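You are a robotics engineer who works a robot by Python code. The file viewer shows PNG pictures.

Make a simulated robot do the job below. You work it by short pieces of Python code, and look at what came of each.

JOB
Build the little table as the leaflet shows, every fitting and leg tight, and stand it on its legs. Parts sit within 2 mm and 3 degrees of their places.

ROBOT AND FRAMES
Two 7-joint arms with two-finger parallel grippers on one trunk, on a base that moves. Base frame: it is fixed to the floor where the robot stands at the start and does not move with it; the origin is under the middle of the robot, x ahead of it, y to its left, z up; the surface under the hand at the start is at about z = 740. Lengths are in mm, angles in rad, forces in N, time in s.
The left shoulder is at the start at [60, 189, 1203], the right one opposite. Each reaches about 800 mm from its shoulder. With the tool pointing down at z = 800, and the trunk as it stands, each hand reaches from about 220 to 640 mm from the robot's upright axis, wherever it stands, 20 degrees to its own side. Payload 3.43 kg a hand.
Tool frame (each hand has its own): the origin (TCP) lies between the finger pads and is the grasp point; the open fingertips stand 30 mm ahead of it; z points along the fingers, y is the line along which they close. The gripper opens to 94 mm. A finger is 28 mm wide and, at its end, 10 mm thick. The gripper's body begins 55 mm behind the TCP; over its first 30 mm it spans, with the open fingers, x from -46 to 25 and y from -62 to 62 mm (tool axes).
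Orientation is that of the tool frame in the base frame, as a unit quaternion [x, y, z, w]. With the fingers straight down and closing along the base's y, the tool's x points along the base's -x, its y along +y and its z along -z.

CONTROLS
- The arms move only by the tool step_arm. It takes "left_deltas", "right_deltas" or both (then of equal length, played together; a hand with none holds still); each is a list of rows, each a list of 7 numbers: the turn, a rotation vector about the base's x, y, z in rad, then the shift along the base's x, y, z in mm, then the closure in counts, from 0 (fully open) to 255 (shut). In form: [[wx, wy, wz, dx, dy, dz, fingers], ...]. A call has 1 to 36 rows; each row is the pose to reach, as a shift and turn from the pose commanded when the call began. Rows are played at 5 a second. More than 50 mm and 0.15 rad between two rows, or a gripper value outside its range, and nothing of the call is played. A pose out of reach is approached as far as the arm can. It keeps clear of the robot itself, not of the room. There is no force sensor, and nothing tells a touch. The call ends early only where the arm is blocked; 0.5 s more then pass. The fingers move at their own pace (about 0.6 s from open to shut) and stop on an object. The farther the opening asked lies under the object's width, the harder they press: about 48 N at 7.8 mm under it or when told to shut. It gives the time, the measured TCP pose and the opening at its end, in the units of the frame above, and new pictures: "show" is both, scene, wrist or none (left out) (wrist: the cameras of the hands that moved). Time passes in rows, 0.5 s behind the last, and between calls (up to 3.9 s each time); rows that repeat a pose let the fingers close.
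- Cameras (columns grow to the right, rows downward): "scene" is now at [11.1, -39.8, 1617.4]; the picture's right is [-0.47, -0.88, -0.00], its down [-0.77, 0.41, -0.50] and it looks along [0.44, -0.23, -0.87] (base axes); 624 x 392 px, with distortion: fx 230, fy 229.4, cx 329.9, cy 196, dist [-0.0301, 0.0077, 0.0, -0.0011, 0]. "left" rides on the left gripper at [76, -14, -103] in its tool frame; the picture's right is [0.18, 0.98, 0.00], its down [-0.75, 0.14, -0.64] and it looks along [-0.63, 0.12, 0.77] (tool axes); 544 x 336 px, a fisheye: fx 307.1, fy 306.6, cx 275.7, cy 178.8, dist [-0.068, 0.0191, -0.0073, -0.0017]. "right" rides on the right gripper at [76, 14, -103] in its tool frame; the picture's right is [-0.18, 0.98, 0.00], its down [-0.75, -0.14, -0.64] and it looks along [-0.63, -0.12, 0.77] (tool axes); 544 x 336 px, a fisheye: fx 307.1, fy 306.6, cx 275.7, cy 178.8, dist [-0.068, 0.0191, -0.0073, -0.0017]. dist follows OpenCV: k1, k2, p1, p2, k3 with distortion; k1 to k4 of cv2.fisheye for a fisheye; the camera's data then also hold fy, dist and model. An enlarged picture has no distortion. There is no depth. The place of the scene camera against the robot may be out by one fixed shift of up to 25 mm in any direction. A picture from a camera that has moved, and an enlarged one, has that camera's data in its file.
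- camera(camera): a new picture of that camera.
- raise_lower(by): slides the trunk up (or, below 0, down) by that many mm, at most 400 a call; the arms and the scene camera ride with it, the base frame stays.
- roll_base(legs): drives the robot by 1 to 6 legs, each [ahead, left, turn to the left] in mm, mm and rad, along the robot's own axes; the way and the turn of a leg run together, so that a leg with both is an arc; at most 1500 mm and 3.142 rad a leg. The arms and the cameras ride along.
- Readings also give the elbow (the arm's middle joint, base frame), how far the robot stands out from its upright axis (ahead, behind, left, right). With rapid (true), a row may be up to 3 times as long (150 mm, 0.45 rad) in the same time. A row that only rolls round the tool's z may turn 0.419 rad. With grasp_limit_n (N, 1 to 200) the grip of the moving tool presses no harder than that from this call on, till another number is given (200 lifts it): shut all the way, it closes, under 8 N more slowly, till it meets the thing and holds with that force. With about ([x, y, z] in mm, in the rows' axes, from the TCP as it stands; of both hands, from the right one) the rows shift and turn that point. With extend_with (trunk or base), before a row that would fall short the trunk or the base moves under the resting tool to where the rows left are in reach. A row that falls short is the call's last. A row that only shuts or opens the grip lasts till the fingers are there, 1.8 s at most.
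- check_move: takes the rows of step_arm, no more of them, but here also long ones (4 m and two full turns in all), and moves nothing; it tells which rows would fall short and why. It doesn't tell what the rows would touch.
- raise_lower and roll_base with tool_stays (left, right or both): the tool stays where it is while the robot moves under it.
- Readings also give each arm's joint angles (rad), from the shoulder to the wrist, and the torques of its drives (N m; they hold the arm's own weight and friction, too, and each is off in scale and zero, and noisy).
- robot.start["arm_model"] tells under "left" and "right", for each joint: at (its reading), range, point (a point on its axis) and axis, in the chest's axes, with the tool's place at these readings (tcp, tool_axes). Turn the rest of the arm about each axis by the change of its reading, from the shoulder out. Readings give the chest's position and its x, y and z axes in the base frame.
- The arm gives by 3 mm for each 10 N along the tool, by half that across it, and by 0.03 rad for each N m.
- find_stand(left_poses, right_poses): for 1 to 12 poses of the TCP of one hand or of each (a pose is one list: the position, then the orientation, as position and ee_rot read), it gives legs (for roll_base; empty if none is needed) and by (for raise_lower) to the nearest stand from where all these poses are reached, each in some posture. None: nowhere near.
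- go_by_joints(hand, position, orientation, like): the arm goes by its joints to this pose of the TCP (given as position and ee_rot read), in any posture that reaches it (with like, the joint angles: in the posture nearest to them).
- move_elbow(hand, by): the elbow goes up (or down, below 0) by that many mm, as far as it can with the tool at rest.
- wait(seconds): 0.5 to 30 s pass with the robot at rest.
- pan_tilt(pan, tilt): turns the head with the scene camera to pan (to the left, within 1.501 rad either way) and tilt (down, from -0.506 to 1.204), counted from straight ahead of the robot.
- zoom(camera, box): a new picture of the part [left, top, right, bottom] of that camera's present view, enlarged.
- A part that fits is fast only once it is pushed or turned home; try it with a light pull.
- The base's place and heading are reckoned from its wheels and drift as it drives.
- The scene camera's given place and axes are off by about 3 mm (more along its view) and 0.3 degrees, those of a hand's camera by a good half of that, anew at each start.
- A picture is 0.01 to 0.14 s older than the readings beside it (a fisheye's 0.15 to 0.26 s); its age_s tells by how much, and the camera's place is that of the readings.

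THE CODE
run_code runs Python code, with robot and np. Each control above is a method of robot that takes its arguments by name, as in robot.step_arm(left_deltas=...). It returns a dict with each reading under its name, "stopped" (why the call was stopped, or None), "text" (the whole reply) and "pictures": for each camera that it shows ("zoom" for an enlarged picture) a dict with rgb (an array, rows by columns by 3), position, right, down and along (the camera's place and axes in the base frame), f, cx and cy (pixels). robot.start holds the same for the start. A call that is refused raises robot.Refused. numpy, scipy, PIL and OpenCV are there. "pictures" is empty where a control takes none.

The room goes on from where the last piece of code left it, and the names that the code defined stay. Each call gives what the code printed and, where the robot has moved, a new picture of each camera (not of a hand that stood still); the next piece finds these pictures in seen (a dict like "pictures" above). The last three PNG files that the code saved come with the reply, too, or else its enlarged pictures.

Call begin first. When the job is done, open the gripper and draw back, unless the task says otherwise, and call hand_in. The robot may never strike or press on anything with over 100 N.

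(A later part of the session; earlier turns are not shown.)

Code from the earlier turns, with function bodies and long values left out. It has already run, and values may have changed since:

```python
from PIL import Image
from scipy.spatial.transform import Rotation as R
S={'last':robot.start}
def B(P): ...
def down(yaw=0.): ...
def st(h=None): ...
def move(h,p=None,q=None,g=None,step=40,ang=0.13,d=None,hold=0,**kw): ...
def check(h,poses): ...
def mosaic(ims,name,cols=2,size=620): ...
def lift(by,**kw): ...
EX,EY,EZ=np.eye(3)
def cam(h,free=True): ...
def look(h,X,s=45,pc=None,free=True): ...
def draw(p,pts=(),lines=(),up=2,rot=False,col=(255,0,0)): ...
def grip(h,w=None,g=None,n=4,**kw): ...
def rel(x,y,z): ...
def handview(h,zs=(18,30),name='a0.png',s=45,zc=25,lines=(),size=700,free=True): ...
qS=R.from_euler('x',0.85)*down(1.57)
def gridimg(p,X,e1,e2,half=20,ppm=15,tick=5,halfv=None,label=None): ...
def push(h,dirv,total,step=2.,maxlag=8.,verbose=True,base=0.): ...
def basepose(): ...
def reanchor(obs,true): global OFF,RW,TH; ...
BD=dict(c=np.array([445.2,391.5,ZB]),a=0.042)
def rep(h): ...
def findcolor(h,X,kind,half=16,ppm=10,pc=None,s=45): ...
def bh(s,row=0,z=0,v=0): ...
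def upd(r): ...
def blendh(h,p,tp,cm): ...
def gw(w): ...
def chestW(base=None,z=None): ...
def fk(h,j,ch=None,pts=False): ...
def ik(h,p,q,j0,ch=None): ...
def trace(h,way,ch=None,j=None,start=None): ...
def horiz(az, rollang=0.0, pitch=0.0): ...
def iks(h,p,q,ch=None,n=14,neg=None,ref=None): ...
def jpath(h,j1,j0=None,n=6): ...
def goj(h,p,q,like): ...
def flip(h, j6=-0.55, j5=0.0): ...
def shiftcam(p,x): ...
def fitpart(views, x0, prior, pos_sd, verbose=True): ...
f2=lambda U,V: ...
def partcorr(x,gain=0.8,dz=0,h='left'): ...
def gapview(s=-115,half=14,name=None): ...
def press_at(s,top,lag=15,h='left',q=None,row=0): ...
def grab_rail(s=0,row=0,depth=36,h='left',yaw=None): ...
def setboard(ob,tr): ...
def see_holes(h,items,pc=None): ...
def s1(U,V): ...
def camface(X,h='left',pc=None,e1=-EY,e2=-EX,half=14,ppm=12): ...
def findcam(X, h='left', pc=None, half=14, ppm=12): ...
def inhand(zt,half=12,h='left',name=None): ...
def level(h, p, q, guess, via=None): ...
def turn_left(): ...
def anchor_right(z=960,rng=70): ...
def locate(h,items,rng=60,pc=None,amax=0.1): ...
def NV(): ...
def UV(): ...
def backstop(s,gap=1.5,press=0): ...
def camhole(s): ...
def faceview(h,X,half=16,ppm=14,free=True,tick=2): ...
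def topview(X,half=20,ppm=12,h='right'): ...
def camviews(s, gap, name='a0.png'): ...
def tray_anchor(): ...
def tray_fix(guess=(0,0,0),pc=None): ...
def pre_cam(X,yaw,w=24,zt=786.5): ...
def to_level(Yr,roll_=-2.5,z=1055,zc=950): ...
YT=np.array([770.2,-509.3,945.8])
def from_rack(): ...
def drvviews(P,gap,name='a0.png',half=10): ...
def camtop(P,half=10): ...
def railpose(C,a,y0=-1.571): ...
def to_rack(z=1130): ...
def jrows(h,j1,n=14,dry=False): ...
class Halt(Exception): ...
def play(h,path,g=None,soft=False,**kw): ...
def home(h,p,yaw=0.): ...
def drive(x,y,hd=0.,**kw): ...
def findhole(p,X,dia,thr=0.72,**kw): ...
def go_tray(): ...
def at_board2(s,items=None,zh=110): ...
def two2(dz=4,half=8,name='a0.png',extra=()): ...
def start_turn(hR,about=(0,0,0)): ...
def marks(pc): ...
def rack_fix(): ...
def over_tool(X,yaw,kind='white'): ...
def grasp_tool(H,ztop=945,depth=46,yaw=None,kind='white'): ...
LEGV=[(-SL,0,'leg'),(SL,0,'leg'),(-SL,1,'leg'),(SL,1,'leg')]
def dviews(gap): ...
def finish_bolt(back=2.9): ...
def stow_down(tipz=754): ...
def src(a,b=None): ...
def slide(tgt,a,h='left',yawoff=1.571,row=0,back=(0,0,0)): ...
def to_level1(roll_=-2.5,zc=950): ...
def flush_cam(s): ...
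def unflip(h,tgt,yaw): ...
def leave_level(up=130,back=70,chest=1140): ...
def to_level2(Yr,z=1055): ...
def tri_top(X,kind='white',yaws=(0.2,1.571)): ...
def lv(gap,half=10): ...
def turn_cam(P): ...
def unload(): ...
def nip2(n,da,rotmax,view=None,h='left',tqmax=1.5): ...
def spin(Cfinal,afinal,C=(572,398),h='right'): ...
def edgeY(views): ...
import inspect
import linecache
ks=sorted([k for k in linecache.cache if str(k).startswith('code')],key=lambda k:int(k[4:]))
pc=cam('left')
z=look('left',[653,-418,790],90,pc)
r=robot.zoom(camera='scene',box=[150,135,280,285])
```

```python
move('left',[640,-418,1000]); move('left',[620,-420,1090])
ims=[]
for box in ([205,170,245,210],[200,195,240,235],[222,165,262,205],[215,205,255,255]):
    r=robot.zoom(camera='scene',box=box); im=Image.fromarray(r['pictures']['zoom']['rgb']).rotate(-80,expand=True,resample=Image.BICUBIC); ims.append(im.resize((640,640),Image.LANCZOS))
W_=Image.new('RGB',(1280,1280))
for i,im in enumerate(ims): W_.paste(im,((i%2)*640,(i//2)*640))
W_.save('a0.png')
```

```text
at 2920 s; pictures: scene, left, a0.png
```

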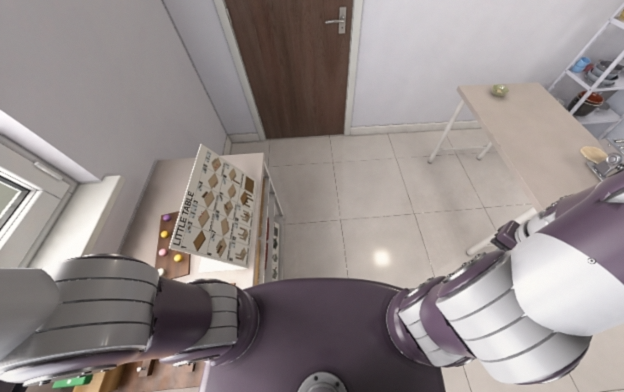

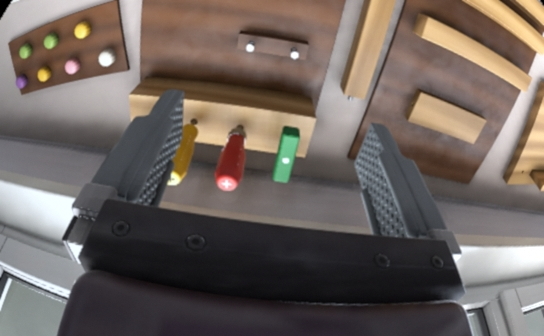

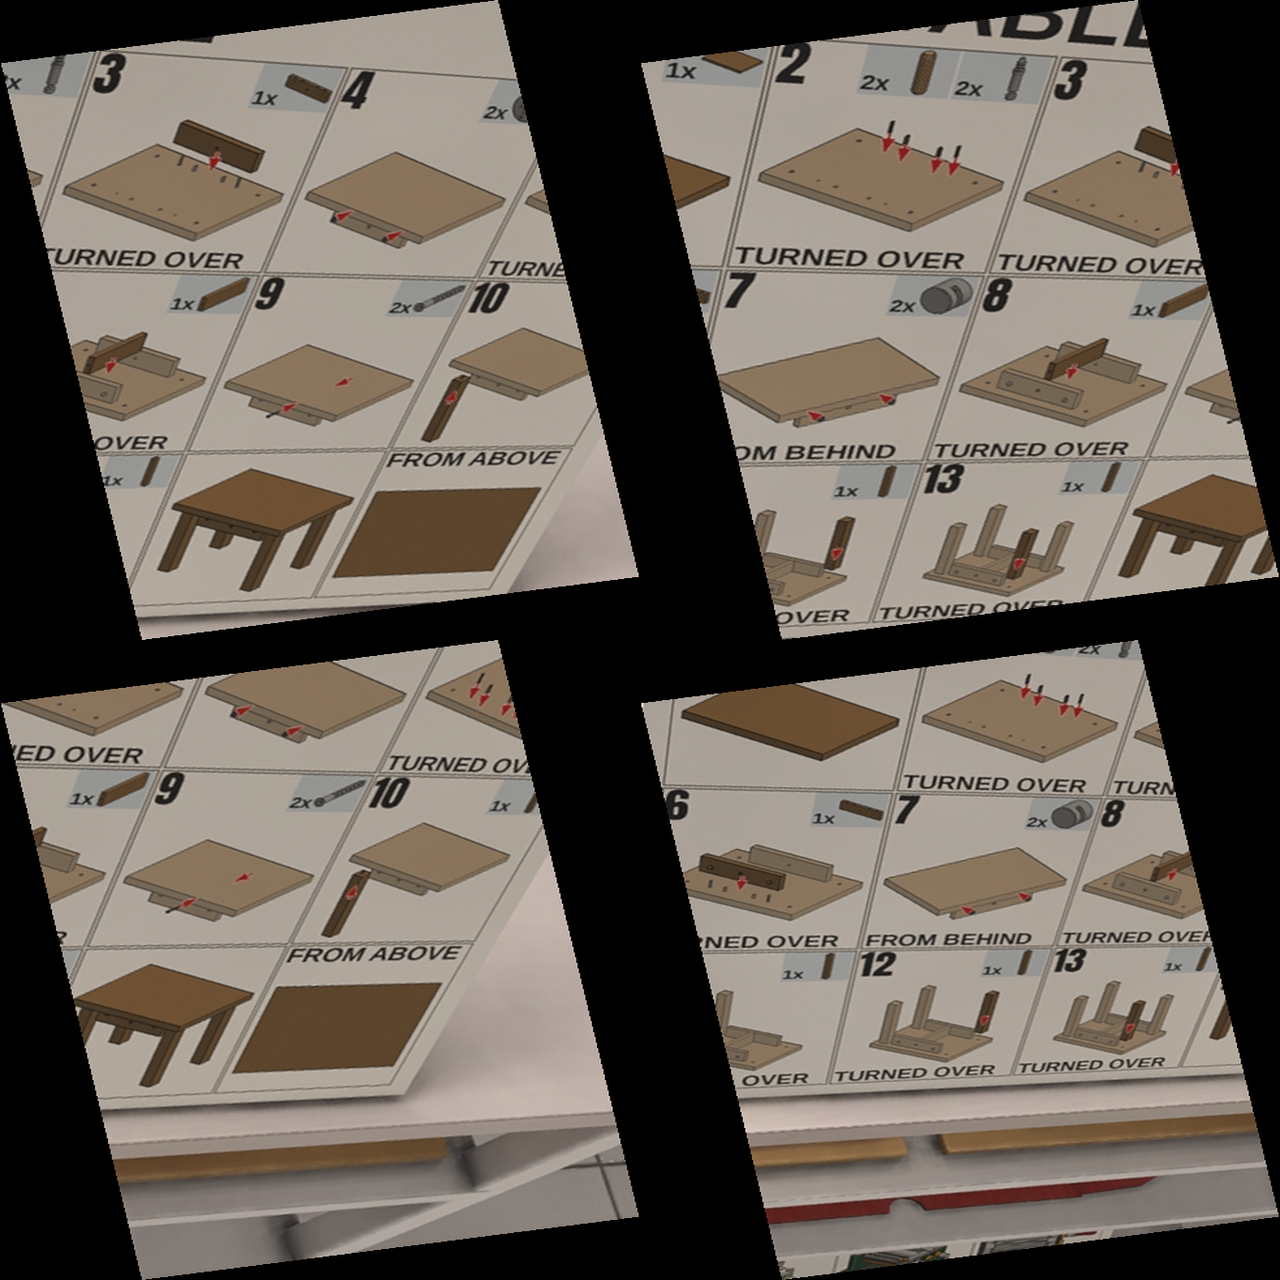

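```python
move('left',rel(60,450,1090),down(0.0)); 
drive(30,-380,basepose()[2]); drive(30,-380,0)
move('left',rel(300,380,1080),down(0)); move('left',rel(400,200,1080),down(0))
lift(1140-S['last']['chest position'][2])
move('left',rel(400,200,1000),down(0))
drive(85,20,0)
move('left',bh(0,0.5,z=230)+[10,0,0],down(0.1),g=0,hold=2); st()
pc=cam('left'); Image.fromarray(gridimg(pc,bh(0,0.5),-UV(),-NV(),240,2.3,20,halfv=180)).save('a0.png')
```

```text
NOTE: ['left hand out of reach, approached as far as the arm can: row 5 (row 5: joint 6 at its end (1 is at the shoulder); short by 18.0 mm and 0.0 rad)']
Traceback (most recent call last):
  File "code325", line 7, in <module>
    move('left',bh(0,0.5,z=230)+[10,0,0],down(0.1),g=0,hold=2); st()
    ~~~~^^^^^^^^^^^^^^^^^^^^^^^^^^^^^^^^^^^^^^^^^^^^^^^^^^^^^^
  File "code9", line 33, in move
    return play(h,path,g,**kw)
  File "code201", line 6, in play
    if not soft: raise Halt('move did not finish: %s'%(r.get('extra') or r['stopped']))
                 ^^^^^^^^^^^^^^^^^^^^^^^^^^^^^^^^^^^^^^^^^^^^^^^^^^^^^^^^^^^^^^^^^^^^^^
Halt: move did not finish: ['left hand out of reach, approached as far as the arm can: row 5 (row 5: joint 6 at its end (1 is at the shoulder); short by 18.0 mm and 0.0 rad)']
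at 2942 s; pictures: scene, right, left
```

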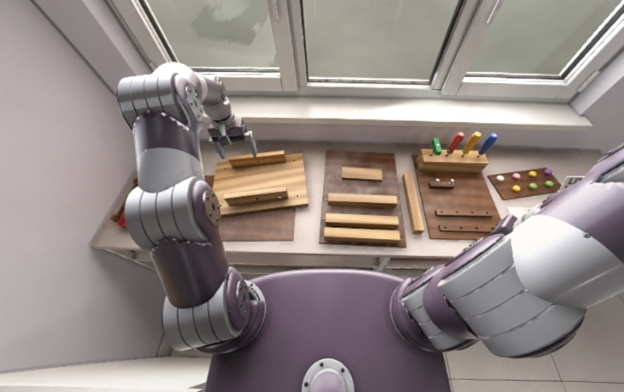

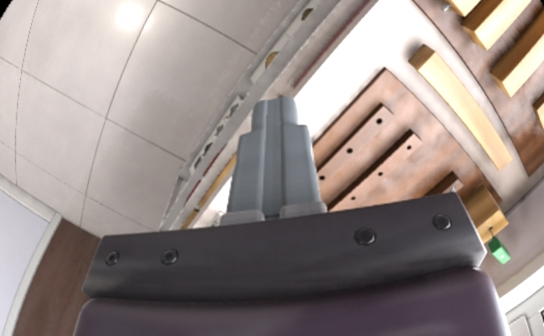

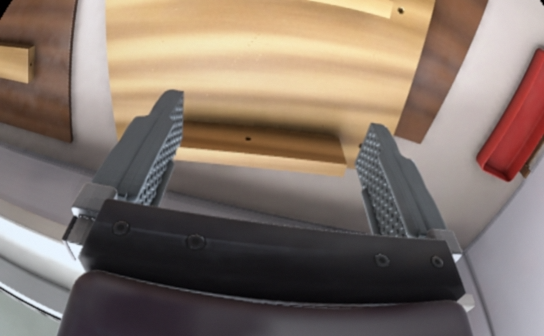

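```python
move('left',[560,330,990],down(0.1),hold=2); st()
print(check('left',[(bh(0,0.5,z=zz),down(0.18)) for zz in (150,120,90,50)]))
pc=cam('left'); Image.fromarray(gridimg(pc,bh(0,0.5),-UV(),-NV(),240,2.3,20,halfv=180)).save('a0.png')
```

```text
left p [558.7 330.6 987.7] x [-0.995, -0.103, -0.0] z [0.0, 0.0, -1.0] grip 93.1 j [0.267, 0.504, 0.3, 1.588, 0.0, 0.745, -0.168]
right p [ 288.3 -392.4 1001. ] x [-0.698, 0.716, 0.004] z [-0.004, 0.003, -1.0] grip 0.0 j [1.033, -0.089, 0.653, 2.026, -0.003, 0.555, -0.227]
base [87.54, 27.119, -0.004] chest z 1143.3 out [521.0, 240.0, 364.0, 476.0] t 2942.8 stopped None
every row is in reach
at 2943 s; pictures: scene, left, a0.png
```

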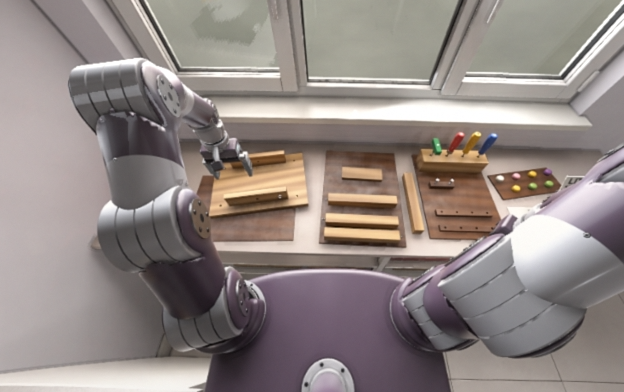

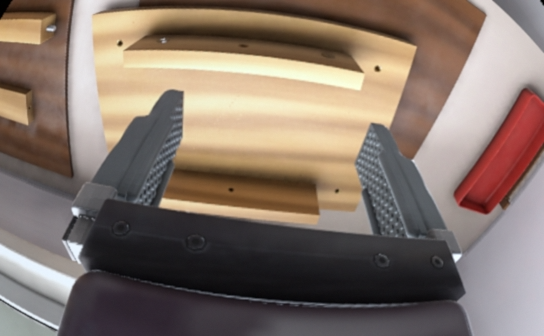

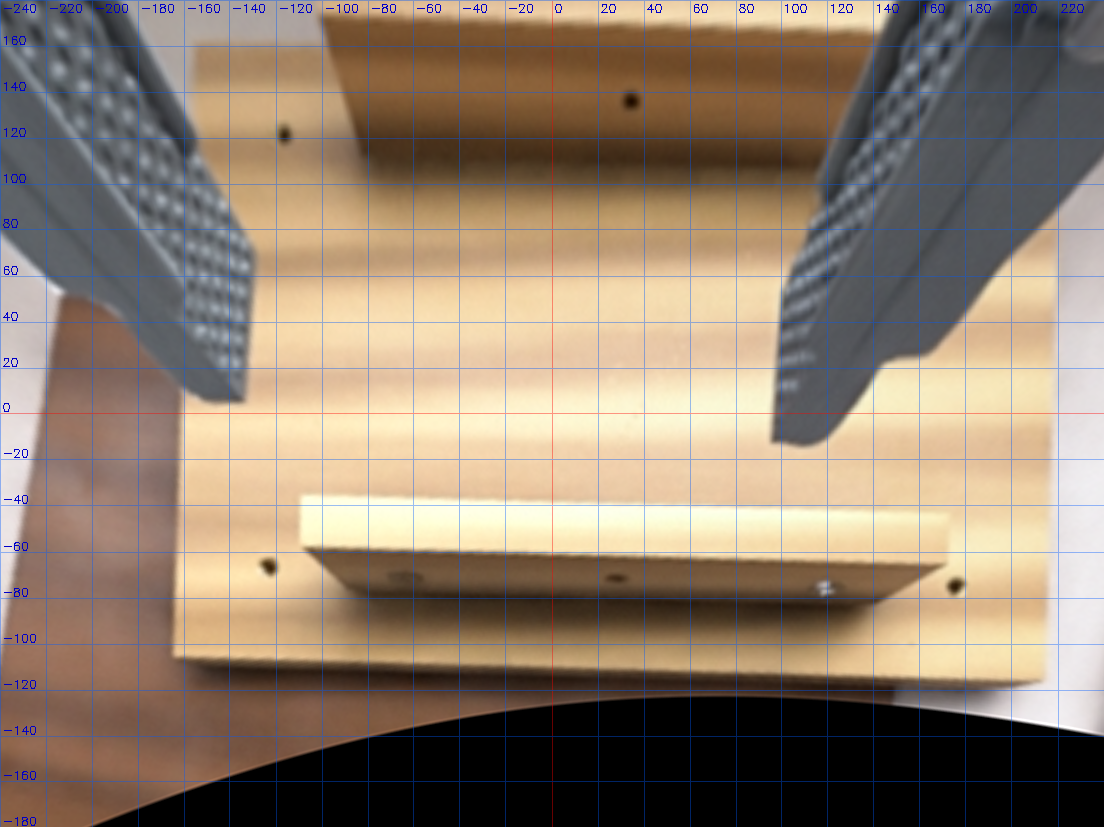

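```python
ob,tr=locate('left',[LEGV[0],LEGV[1],LEGV[3]]); print(np.round(np.array(ob)-np.array(tr),1))
reanchor(ob,tr); st()
```

```text
coarse 105 -0.04 [ 30.5 -23.5   0. ] 3 fine
[[ 24.6 -21.5   0. ]
 [ 33.1 -20.4   0. ]
 [ 32.9 -26.4   0. ]]
reanchor: angle 0.0281 shift [-30.2  22.8] res 0.64 base [66.91 34.78  0.02]
left p [529.3 351.4 987.7] x [-0.991, -0.131, -0.0] z [0.0, 0.0, -1.0] grip 93.1 j [0.267, 0.504, 0.3, 1.588, 0.0, 0.745, -0.168]
right p [ 279.4 -378.9 1001. ] x [-0.718, 0.696, 0.004] z [-0.004, 0.002, -1.0] grip 0.0 j [1.033, -0.089, 0.653, 2.026, -0.003, 0.555, -0.227]
base [66.906, 34.782, 0.024] chest z 1143.3 out [521.0, 240.0, 364.0, 476.0] t 2942.8 stopped None
at 2943 s; pictures: n.png
```

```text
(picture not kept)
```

```python
move('left',[450,400,1020],down(0),g=gw(50))
drive(102,20,0)
move('right',rel(300,-330,980),down(0)); move('right',[670,-90,900],down(0),g=0,hold=2); st()
pc=cam('right')
Image.fromarray(gridimg(pc,[698,-90,767.4],-EY,-EX,130,4,10,halfv=90)).save('a0.png')
```

```text
left p [ 493.4  377.2 1019.5] x [-1.0, 0.023, -0.002] z [0.001, -0.006, -1.0] grip 50.0 j [0.461, 0.283, 0.335, 1.805, 0.005, 0.717, -0.494]
right p [671.7 -91.4 896.1] x [-1.0, 0.004, 0.0] z [0.0, 0.0, -1.0] grip 93.9 j [-0.141, 0.899, 0.375, 1.025, 0.002, 0.841, 0.148]
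base [101.083, 23.814, 0.003] chest z 1144.2 out [614.0, 252.0, 403.0, 262.0] t 2950.6 stopped None
at 2951 s; pictures: scene, right, left, a0.png
```

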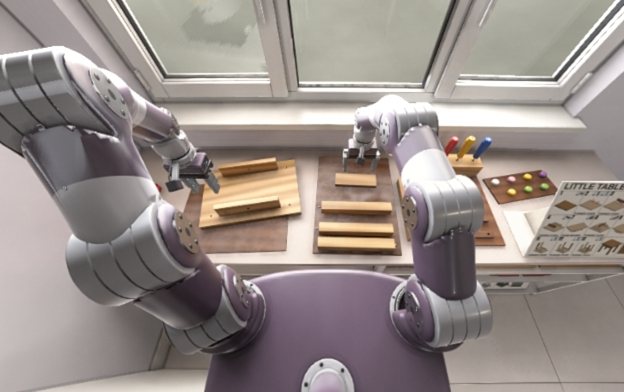

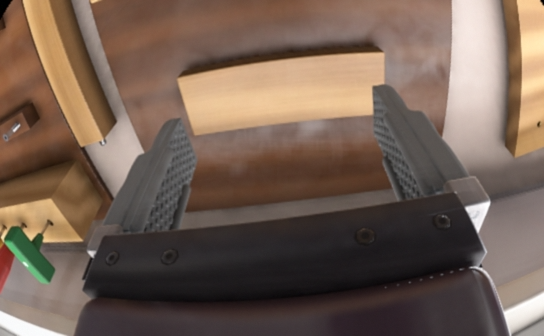

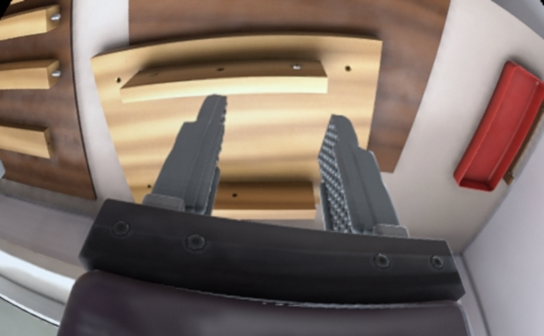

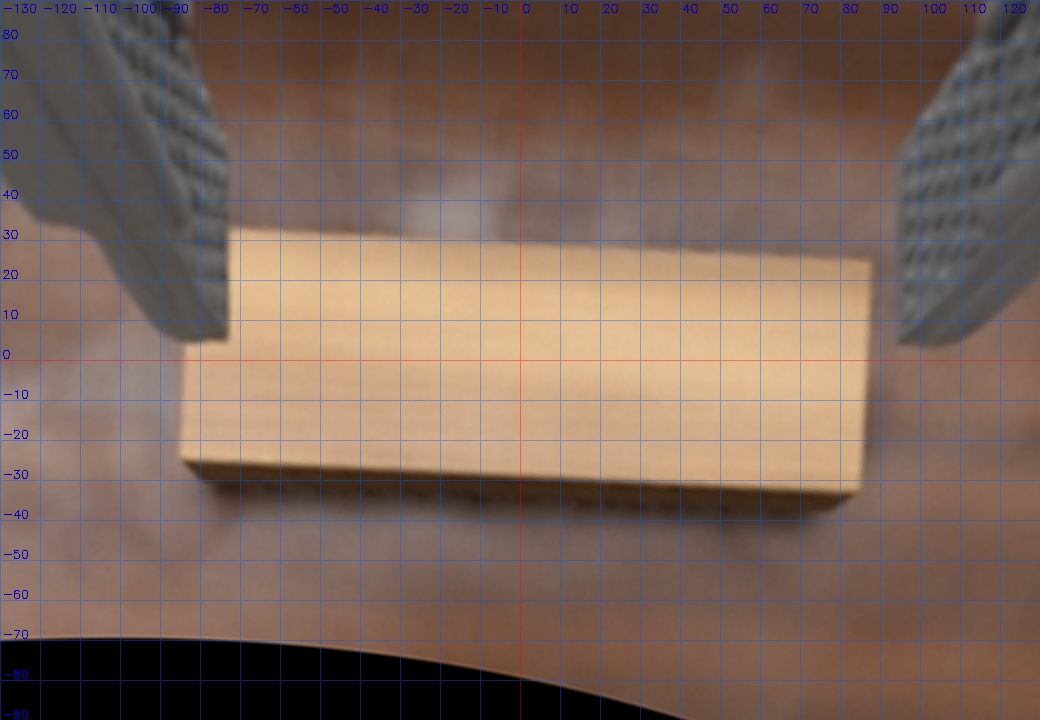

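```python
RF=np.array([698.8,-91.5,766.5]); ar=-0.049
ur=R.from_euler('z',ar).apply(EY); nr=R.from_euler('z',ar).apply(EX)
G=RF-ur*55
print(check('right',[([G[0],G[1],850],down(ar+1.571)),([G[0],G[1],779],down(ar+1.571))]))
move('right',[G[0],G[1],850],down(ar+1.571),g=gw(78),hold=2)
pc=cam('right'); tp,tq=pc['tool']; e=G-tp; e[2]=0; print(e)
a=gridimg(pc,[tp[0],tp[1],766.5],-ur,-nr,70,5,10)
move('right',[G[0],G[1],805],step=15,hold=1); rep('right')
z=handview('right',(38,),zc=30,s=130,name=None)
mosaic([a,z['im']],'a0.png',2,500)
```

```text
every row is in reach
[-0.17  0.41  0.  ]
p [ 696. -148.  802.] err [-0.1 -1.6 -3. ] rot(tool) [ 1. -2.  1.] j7 -1.494 tq7 -0.02 w 78.0
at 2954 s; pictures: scene, right, a0.png
```

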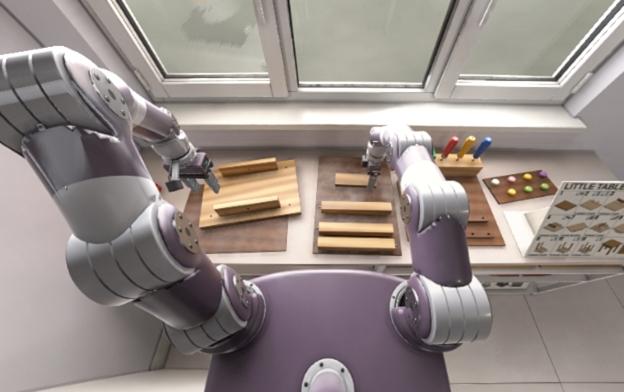

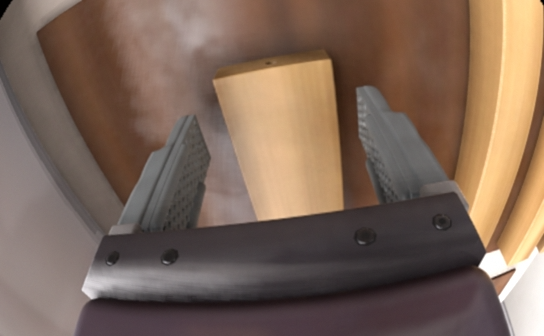

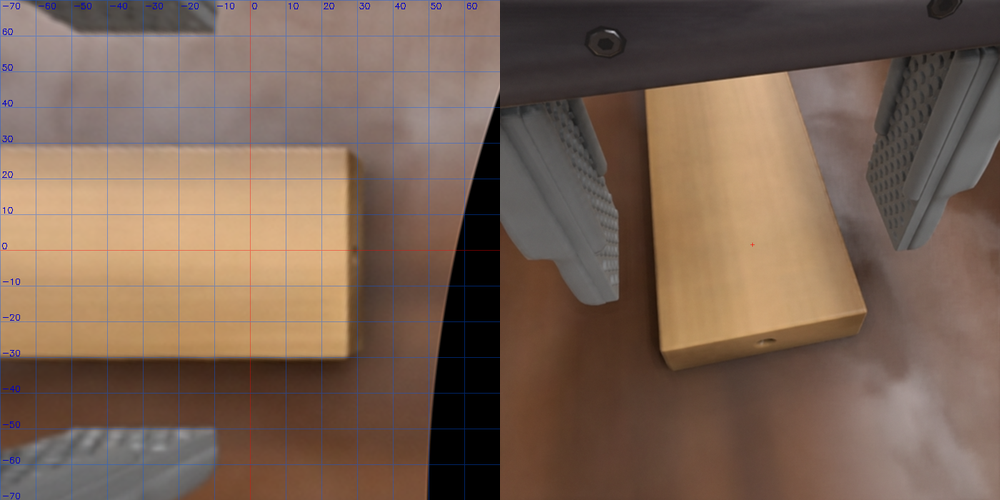

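```python
l=push('right',[0,0,-1],23,step=5.75,maxlag=1.5,verbose=False); print(np.round(l,1)); rep('right')
w=grip('right',g=255,n=5); print(w); rep('right')
if not 56<w<66: raise Halt('grip')
move('right',d=[0,0,20],step=8); move('right',d=[0,0,80]); rep('right')
move('right',[590,-110,960],down(1.571))
flip('right'); st('right')
PH=np.array([520,130,960.]); qH=horiz(1.571,1.571)
way=[([620,0,960],horiz(0.6,1.571,0.15)),(PH,qH)]
t_=check('right',way); print(t_)
if 'every row' in t_:
    for p,q in way: move('right',p,q)
    move('left',[455,152,1060],down(0),hold=2)
    pc=cam('left'); z=look('left',[470,150,980],170,pc)
    Image.fromarray(gridimg(z,[470,150,989.5],EX,-EY,110,5,10,halfv=30)).save('a0.png'); print(pc['tool'][0]); st()
```

```text
[-1.6 -2.2 -2.8 -2.6]
p [ 695.6 -148.7  779.4] err [-0.5 -2.3 -2.6] rot(tool) [ 0. -4.  1.] j7 -1.496 tq7 -0.13 w 78.0
58.6
p [ 695.7 -148.6  779.3] err [-0.4 -2.1 -2.7] rot(tool) [ 1. -2.  1.] j7 -1.494 tq7 0.04 w 58.6
p [ 697.6 -149.1  878. ] err [ 1.5 -2.6 -4. ] rot(tool) [-2. -1. -1.] j7 -1.491 tq7 -0.04 w 58.6
flip to [ 658. -102.  960.] [-0.12  0.48  0.88  1.66  0.   -1.16 -1.45] 0.0
right p [ 658.5 -101.2  957.4] x [0.088, -0.99, -0.113] z [0.948, 0.118, -0.297] grip 58.6 j [-0.127, 0.464, 0.935, 1.62, 0.01, -1.15, -1.454]
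every row is in reach
[ 454.77  152.87 1060.45]
left p [ 456.2  153.7 1060.9] x [-1.0, 0.004, -0.004] z [0.004, 0.001, -1.0] grip 50.0 j [-0.202, 0.012, 0.354, 2.042, -0.002, 0.728, 0.194]
right p [521.5 129.4 958.9] x [1.0, 0.001, -0.0] z [-0.001, 1.0, 0.001] grip 58.8 j [-0.241, 0.791, 0.86, 1.244, -1.33, -1.513, -1.333]
base [101.083, 23.814, 0.003] chest z 1150.2 out [523.0, 252.0, 267.0, 268.0] t 2969.9 stopped None
at 2970 s; pictures: scene, right, left, a0.png
```

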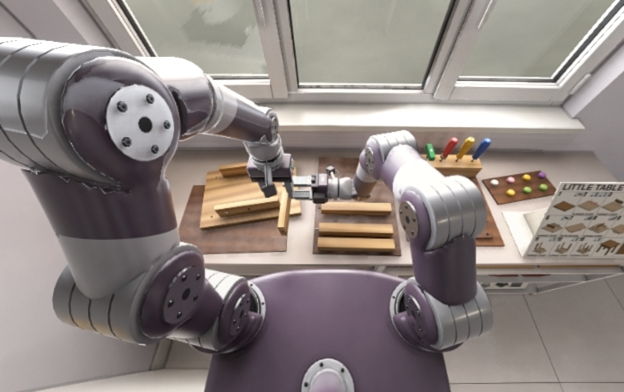

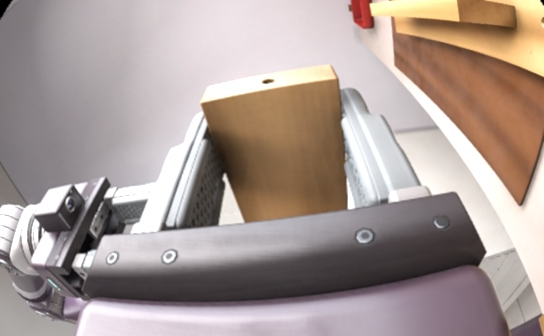

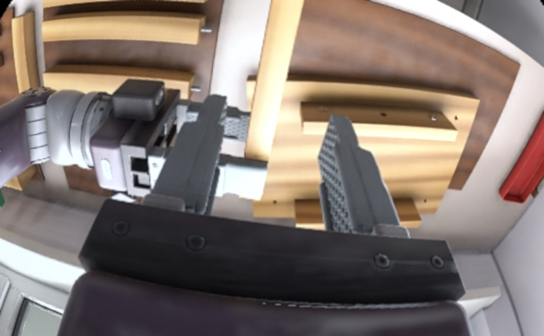

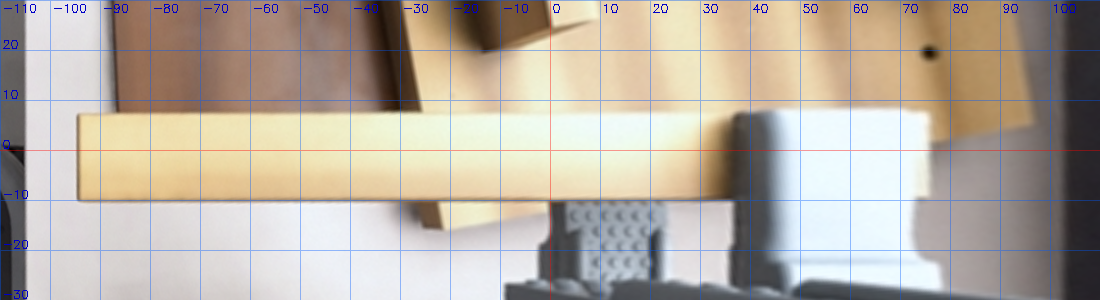

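```python
move('left',[461,148.5,1030],g=gw(42)); move('left',[461,148.5,981],step=15,hold=2); rep('left')
z1=handview('left',(-9,),zc=0,s=100,name=None)
print(grip('left',g=255,n=5)); rep('left'); rep('right')
if not 19<S['last']['left_grip_width']<24: raise Halt('grip')
print(grip('right',84)); rep('left')
move('right',d=[0,-70,0],step=20,hold=1)
z2=look('right',[464,151,960],150)
mosaic([z1['im'],np.array(draw(z2,rot=True))],'a0.png',2,500)
```

```text
p [461.5 149.3 980.3] err [ 0.5  0.8 -0.7] rot(tool) [-1. -2.  4.] j7 0.206 tq7 -0.01 w 41.9
21.7
p [461.2 149.3 981.3] err [0.2 0.8 0.3] rot(tool) [-0.  0. -4.] j7 0.208 tq7 -0.01 w 21.7
p [521.2 129.2 959.4] err [ 1.2 -0.8 -0.6] rot(tool) [4. 1. 3.] j7 -1.333 tq7 -0.11 w 58.8
83.2
p [462.  148.2 980. ] err [ 1.  -0.3 -1. ] rot(tool) [ 1.  2. -0.] j7 0.208 tq7 -0.03 w 21.4
at 2976 s; pictures: scene, right, left, a0.png
```

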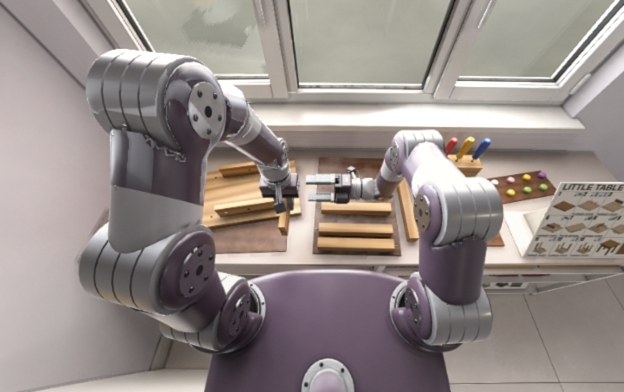

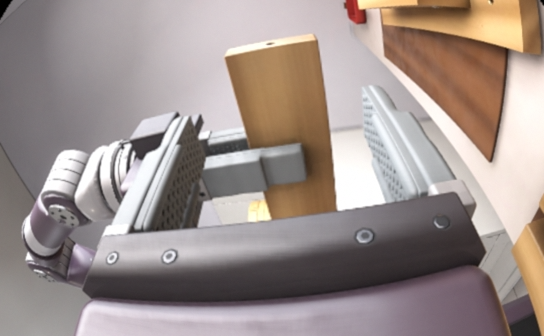

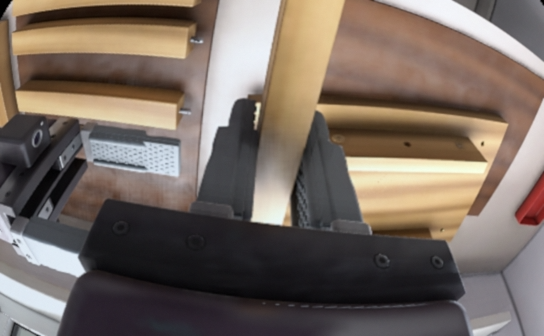

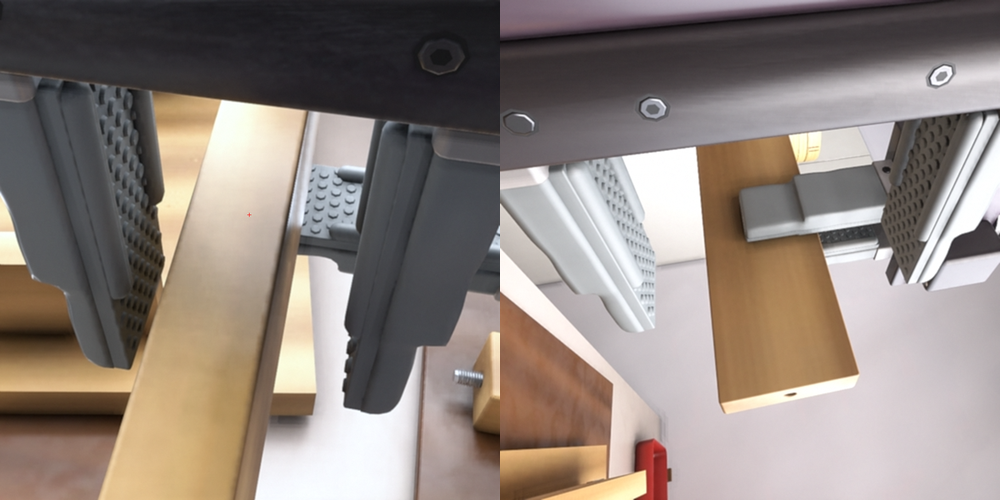

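```python
move('right',[500,20,940],horiz(1.4,1.571))
move('left',[520,300,960],down(0.1)); move('left',bh(0,0.5,z=51+60+40),down(BD['a']),hold=2)
qSa=R.from_euler('z',BD['a'])*qS
way=[([520,20,930],qS),(bh(-190,0.5,z=90),qSa)]
t_=check('right',way); print(t_)
move('right',[520,20,930],qS)
if 'every row' in t_: move('right',*way[1],hold=2)
st()
for h in ('left','right'):
    ob,tr=see_holes(h,LEGV); print(h,np.round(tr,0),np.round(np.array(ob)-np.array(tr),1) if ob else None)
z=look('right',bh(0,0.5,z=60),150); draw(z,[bh(s,r,z=60,v=v) for s in (-115,-9) for r,v in ((0,9),(1,-9))],rot=True).save('a0.png')
```

```text
every row is in reach
left p [641.5 339.9 923.8] x [-0.985, -0.174, 0.003] z [-0.003, 0.003, -1.0] grip 21.4 j [0.253, 0.846, 0.267, 1.23, -0.002, 0.798, -0.084]
right p [673.9 151.3 860.8] x [0.117, -0.652, -0.749] z [-0.133, 0.737, -0.663] grip 83.2 j [-0.295, 1.552, -0.031, 0.665, -2.15, -1.093, 1.145]
base [101.083, 23.814, 0.003] chest z 1149.6 out [648.0, 252.0, 366.0, 269.0] t 2985.7 stopped None
left [[760. 208. 771.]
 [707. 503. 771.]] [[-1.5  0.3  0. ]
 [-1.   0.2  0. ]]
right [[573. 174. 771.]
 [760. 208. 771.]] [[-1.5  1.   0. ]
 [-0.8  0.4  0. ]]
at 2986 s; pictures: scene, right, left, a0.png
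```

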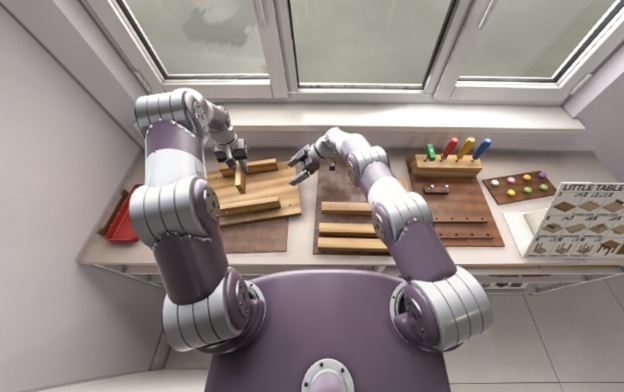

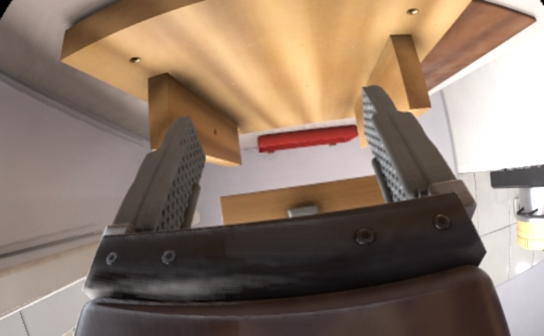

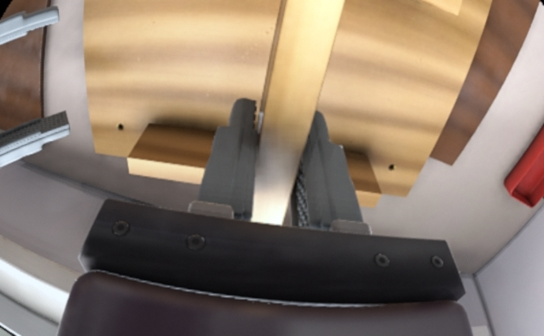

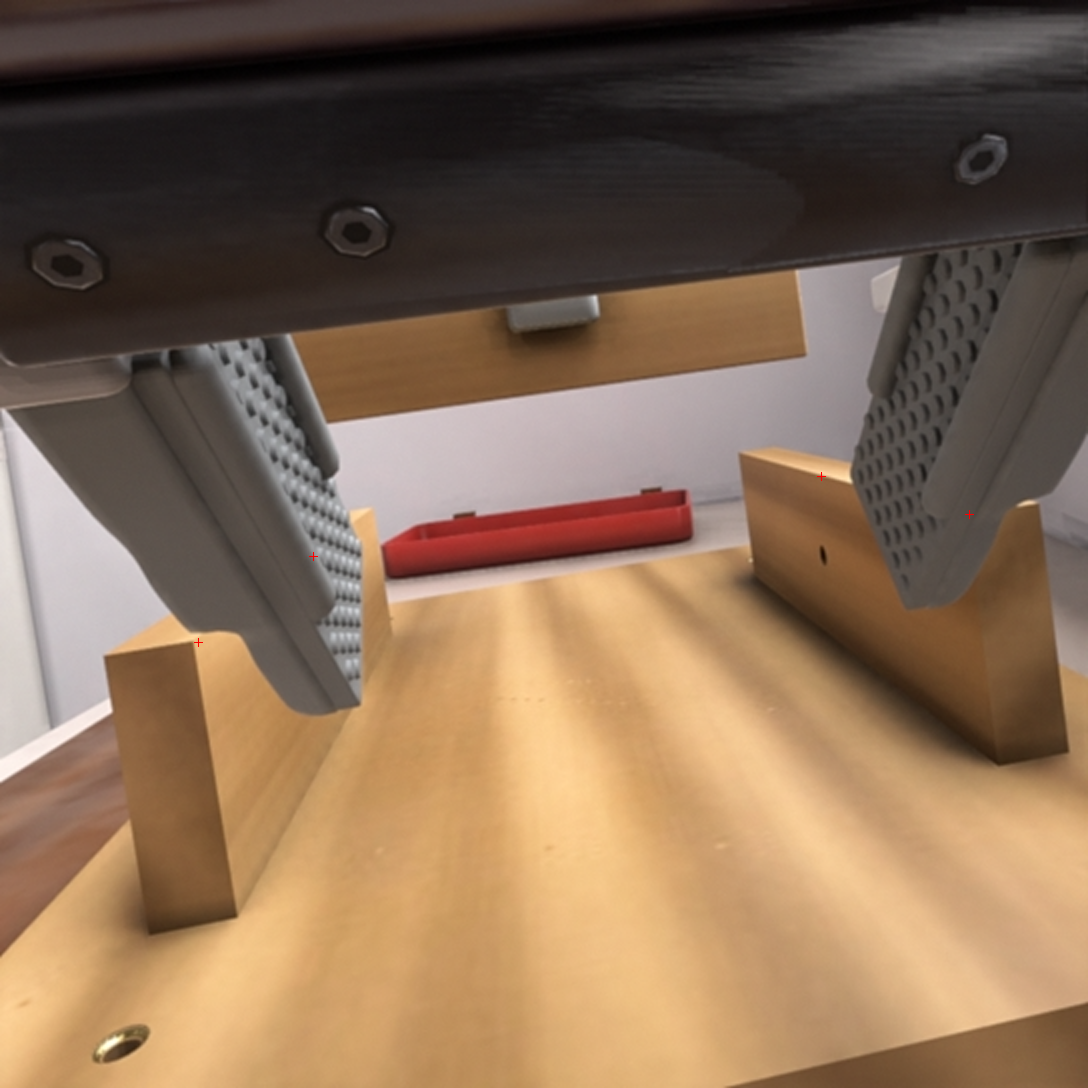

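```python
BD['c']=BD['c']+[-1.2,0.4,0]
grip('right',g=255,n=4)
move('left',bh(0,0.5,z=51+60+6)+[-1.3,-0.8,-1],step=12,hold=2); rep('left')
def xviews(zc=60,half=14,name='a0.png',sface=-9):
    ims=[]
    for r,v in ((0,9),(1,-9)):
        X=bh(sface,r,z=zc,v=v); z=look('right',X,45); ims.append(gridimg(z,X,NV(),-EZ,half,16,2,label='rail %d inner face at 0; right=+N'%r))
    mosaic(ims,name,2,int(half*32)); return ims
xviews();
```

```text
p [639.1 337.8 887.9] err [ 1.8 -0.7  0.7] rot(tool) [-4.  3.  4.] j7 -0.082 tq7 0.04 w 21.4
at 2989 s; pictures: scene, right, left, a0.png
```

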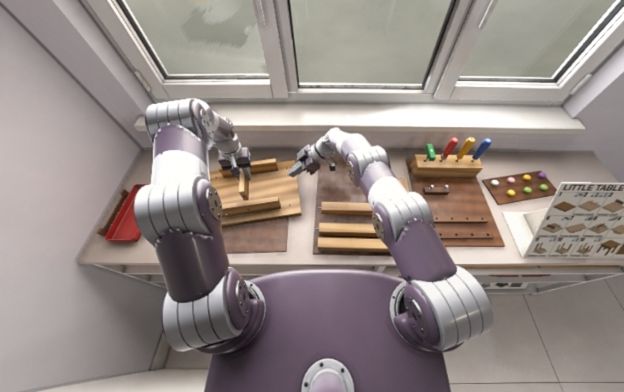

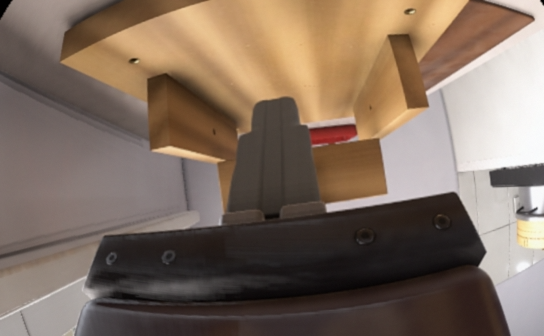

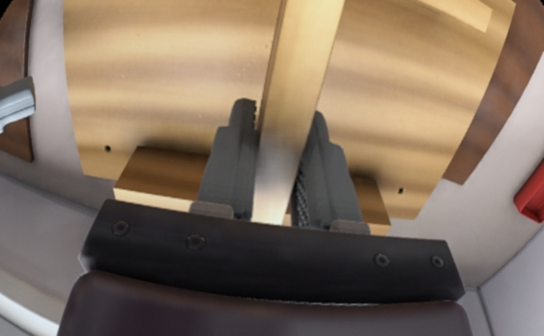

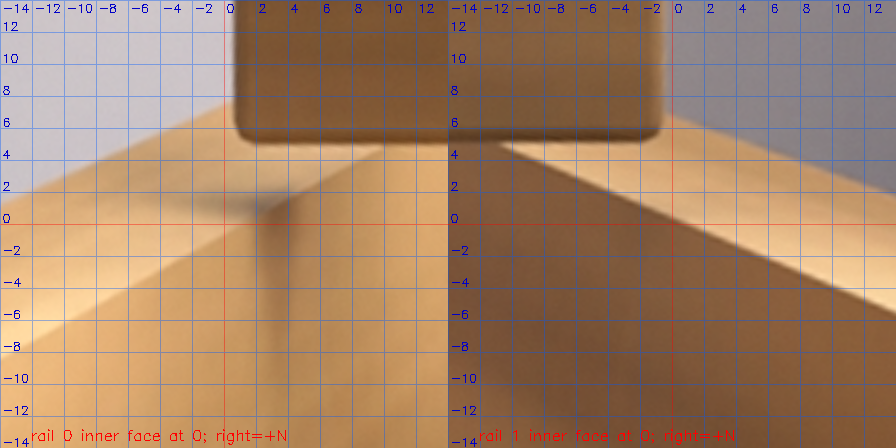

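```python
l=push('left',[0,0,-1],12,step=2,maxlag=3.2)
xviews();
```

```text
cmd [637.3 338.5 885.2] lag -0.8 err [ 0.8  0.  -0.8] rot [ 3.  3. -4.] tq [-0.5, -13.47, -11.05, -3.49] 21.4
cmd [637.3 338.5 883.2] lag 1.1 err [ 1.  -0.4  1.1] rot [ 3.  3. -4.] tq [-0.19, -13.45, -10.83, -3.87] 21.4
cmd [637.3 338.5 881.2] lag 0.4 err [ 2.5 -0.   0.4] rot [ 2.  1. -4.] tq [-0.82, -13.23, -11.06, -3.53] 21.4
cmd [637.3 338.5 879.2] lag 0.3 err [ 2.2 -0.   0.3] rot [ 3.  3. -4.] tq [-0.67, -13.18, -11.43, -3.76] 21.4
cmd [637.3 338.5 877.2] lag -1.1 err [ 2.  -1.3 -1.1] rot [ 3.  3. -4.] tq [-0.67, -13.26, -11.14, -3.38] 21.4
cmd [637.3 338.5 875.2] lag -0.4 err [ 2.8  0.5 -0.4] rot [ 3.  3. -4.] tq [-0.57, -13.61, -11.06, -3.66] 21.4
at 2992 s; pictures: scene, left, a0.png
```

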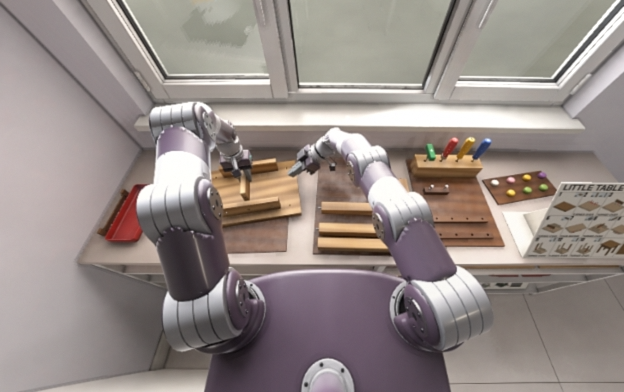

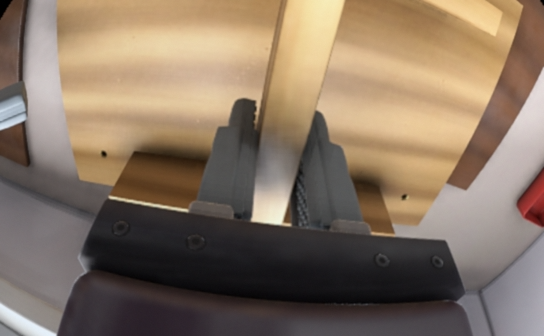

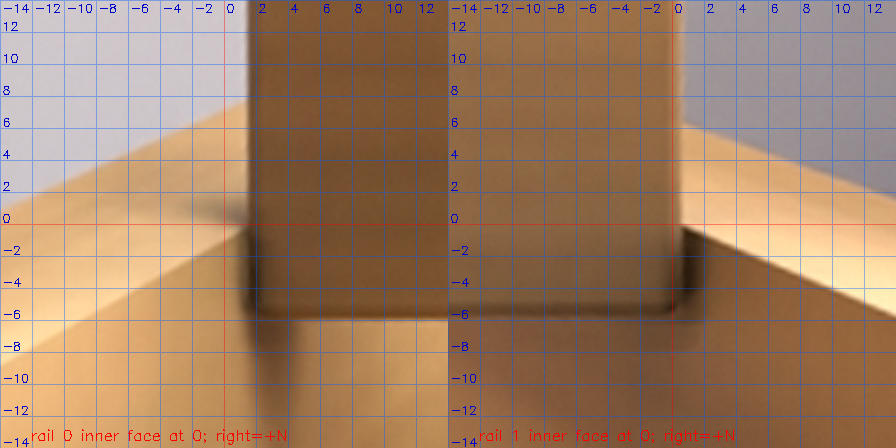

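```python
l=push('left',[0,0,-1],48,step=6,maxlag=3.2)
l=push('left',[0,0,-1],10,step=1.5,maxlag=2.2)
xviews(zc=0);
```

```text
cmd [637.3 338.5 869.2] lag -0.6 err [ 2.4 -0.1 -0.6] rot [ 3.  3. -4.] tq [-0.47, -13.65, -11.05, -3.44] 21.4
cmd [637.3 338.5 863.2] lag 0.8 err [2.3 0.7 0.8] rot [ 2.  1. -4.] tq [-0.34, -13.1, -9.62, -2.75] 21.4
cmd [637.3 338.5 857.2] lag -0.6 err [ 2.  -1.  -0.6] rot [ 2.  1. -4.] tq [-0.72, -13.26, -11.09, -3.63] 21.4
cmd [637.3 338.5 851.2] lag 1.1 err [1.9 0.3 1.1] rot [ 3.  3. -4.] tq [-0.47, -13.32, -10.7, -3.52] 21.4
cmd [637.3 338.5 845.2] lag -1.2 err [ 2.2 -0.1 -1.2] rot [ 2.  1. -4.] tq [-0.88, -13.93, -10.68, -3.24] 21.4
cmd [637.3 338.5 839.2] lag -1.1 err [ 3.1  0.2 -1.1] rot [ 2.  1. -4.] tq [-0.86, -13.44, -10.89, -3.47] 21.4
cmd [637.3 338.5 833.2] lag -1.2 err [ 1.8 -0.7 -1.2] rot [ 3.  3. -4.] tq [-0.51, -13.74, -10.72, -3.29] 21.4
cmd [637.3 338.5 827.2] lag 0.7 err [ 1.3 -0.9  0.7] rot [ 3.  3. -4.] tq [-0.29, -13.74, -10.84, -3.57] 21.4
cmd [637.3 338.5 825.8] lag 1.1 err [3.3 0.8 1.1] rot [ 3.  3. -4.] tq [-0.45, -13.46, -10.67, -3.09] 21.4
cmd [637.3 338.5 824.3] lag -0.5 err [ 2.6 -0.9 -0.5] rot [ 3.  3. -4.] tq [-0.65, -13.57, -10.87, -3.24] 21.4
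cmd [637.3 338.5 822.9] lag 0.4 err [ 2.  -1.1  0.4] rot [ 3.  3. -4.] tq [-0.56, -13.34, -10.86, -3.2] 21.4
cmd [637.3 338.5 821.5] lag 0.2 err [ 1.8 -1.2  0.2] rot [ 3.  3. -4.] tq [-0.38, -12.94, -10.66, -3.42] 21.4
cmd [637.3 338.5 820.1] lag 1.5 err [ 1.8 -0.7  1.5] rot [ 1.  3. -4.] tq [0.23, -11.73, -9.96, -3.13] 21.4
cmd [637.3 338.5 818.6] lag 3.0 err [ 2.  -0.6  3. ] rot [ 1.  3. -4.] tq [-1.44, -11.23, -8.82, -2.25] 21.4
at 3000 s; pictures: scene, left, a0.png
```

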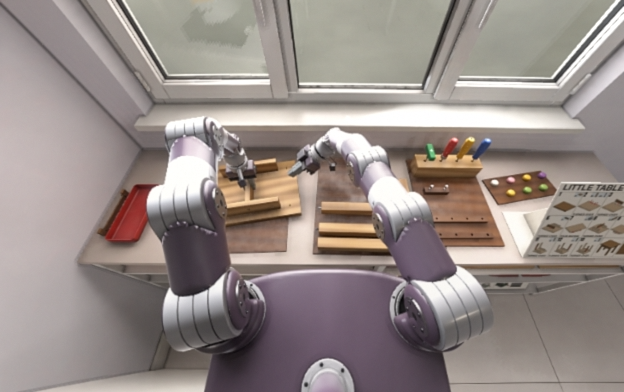

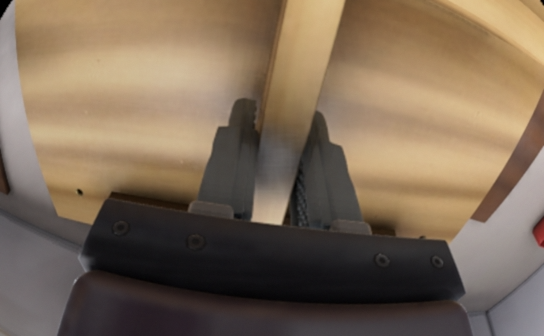

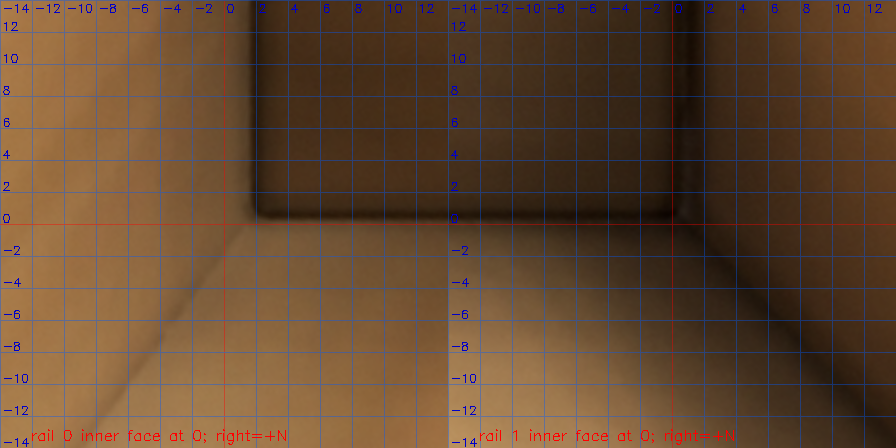

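```python
move('left',d=[0,0,2.2]); grip('left',46,n=5); move('left',d=[0,0,80],step=20)
move('right',[520,20,930],qS)
move('left',bh(0,0,v=50,z=200),down(BD['a']),g=0,hold=2)
pc=cam('left'); Image.fromarray(gridimg(pc,bh(0,0.5,z=60),-UV(),-NV(),140,4,10,halfv=120)).save('a0.png')
```

```text
at 3006 s; pictures: scene, right, left, a0.png
```

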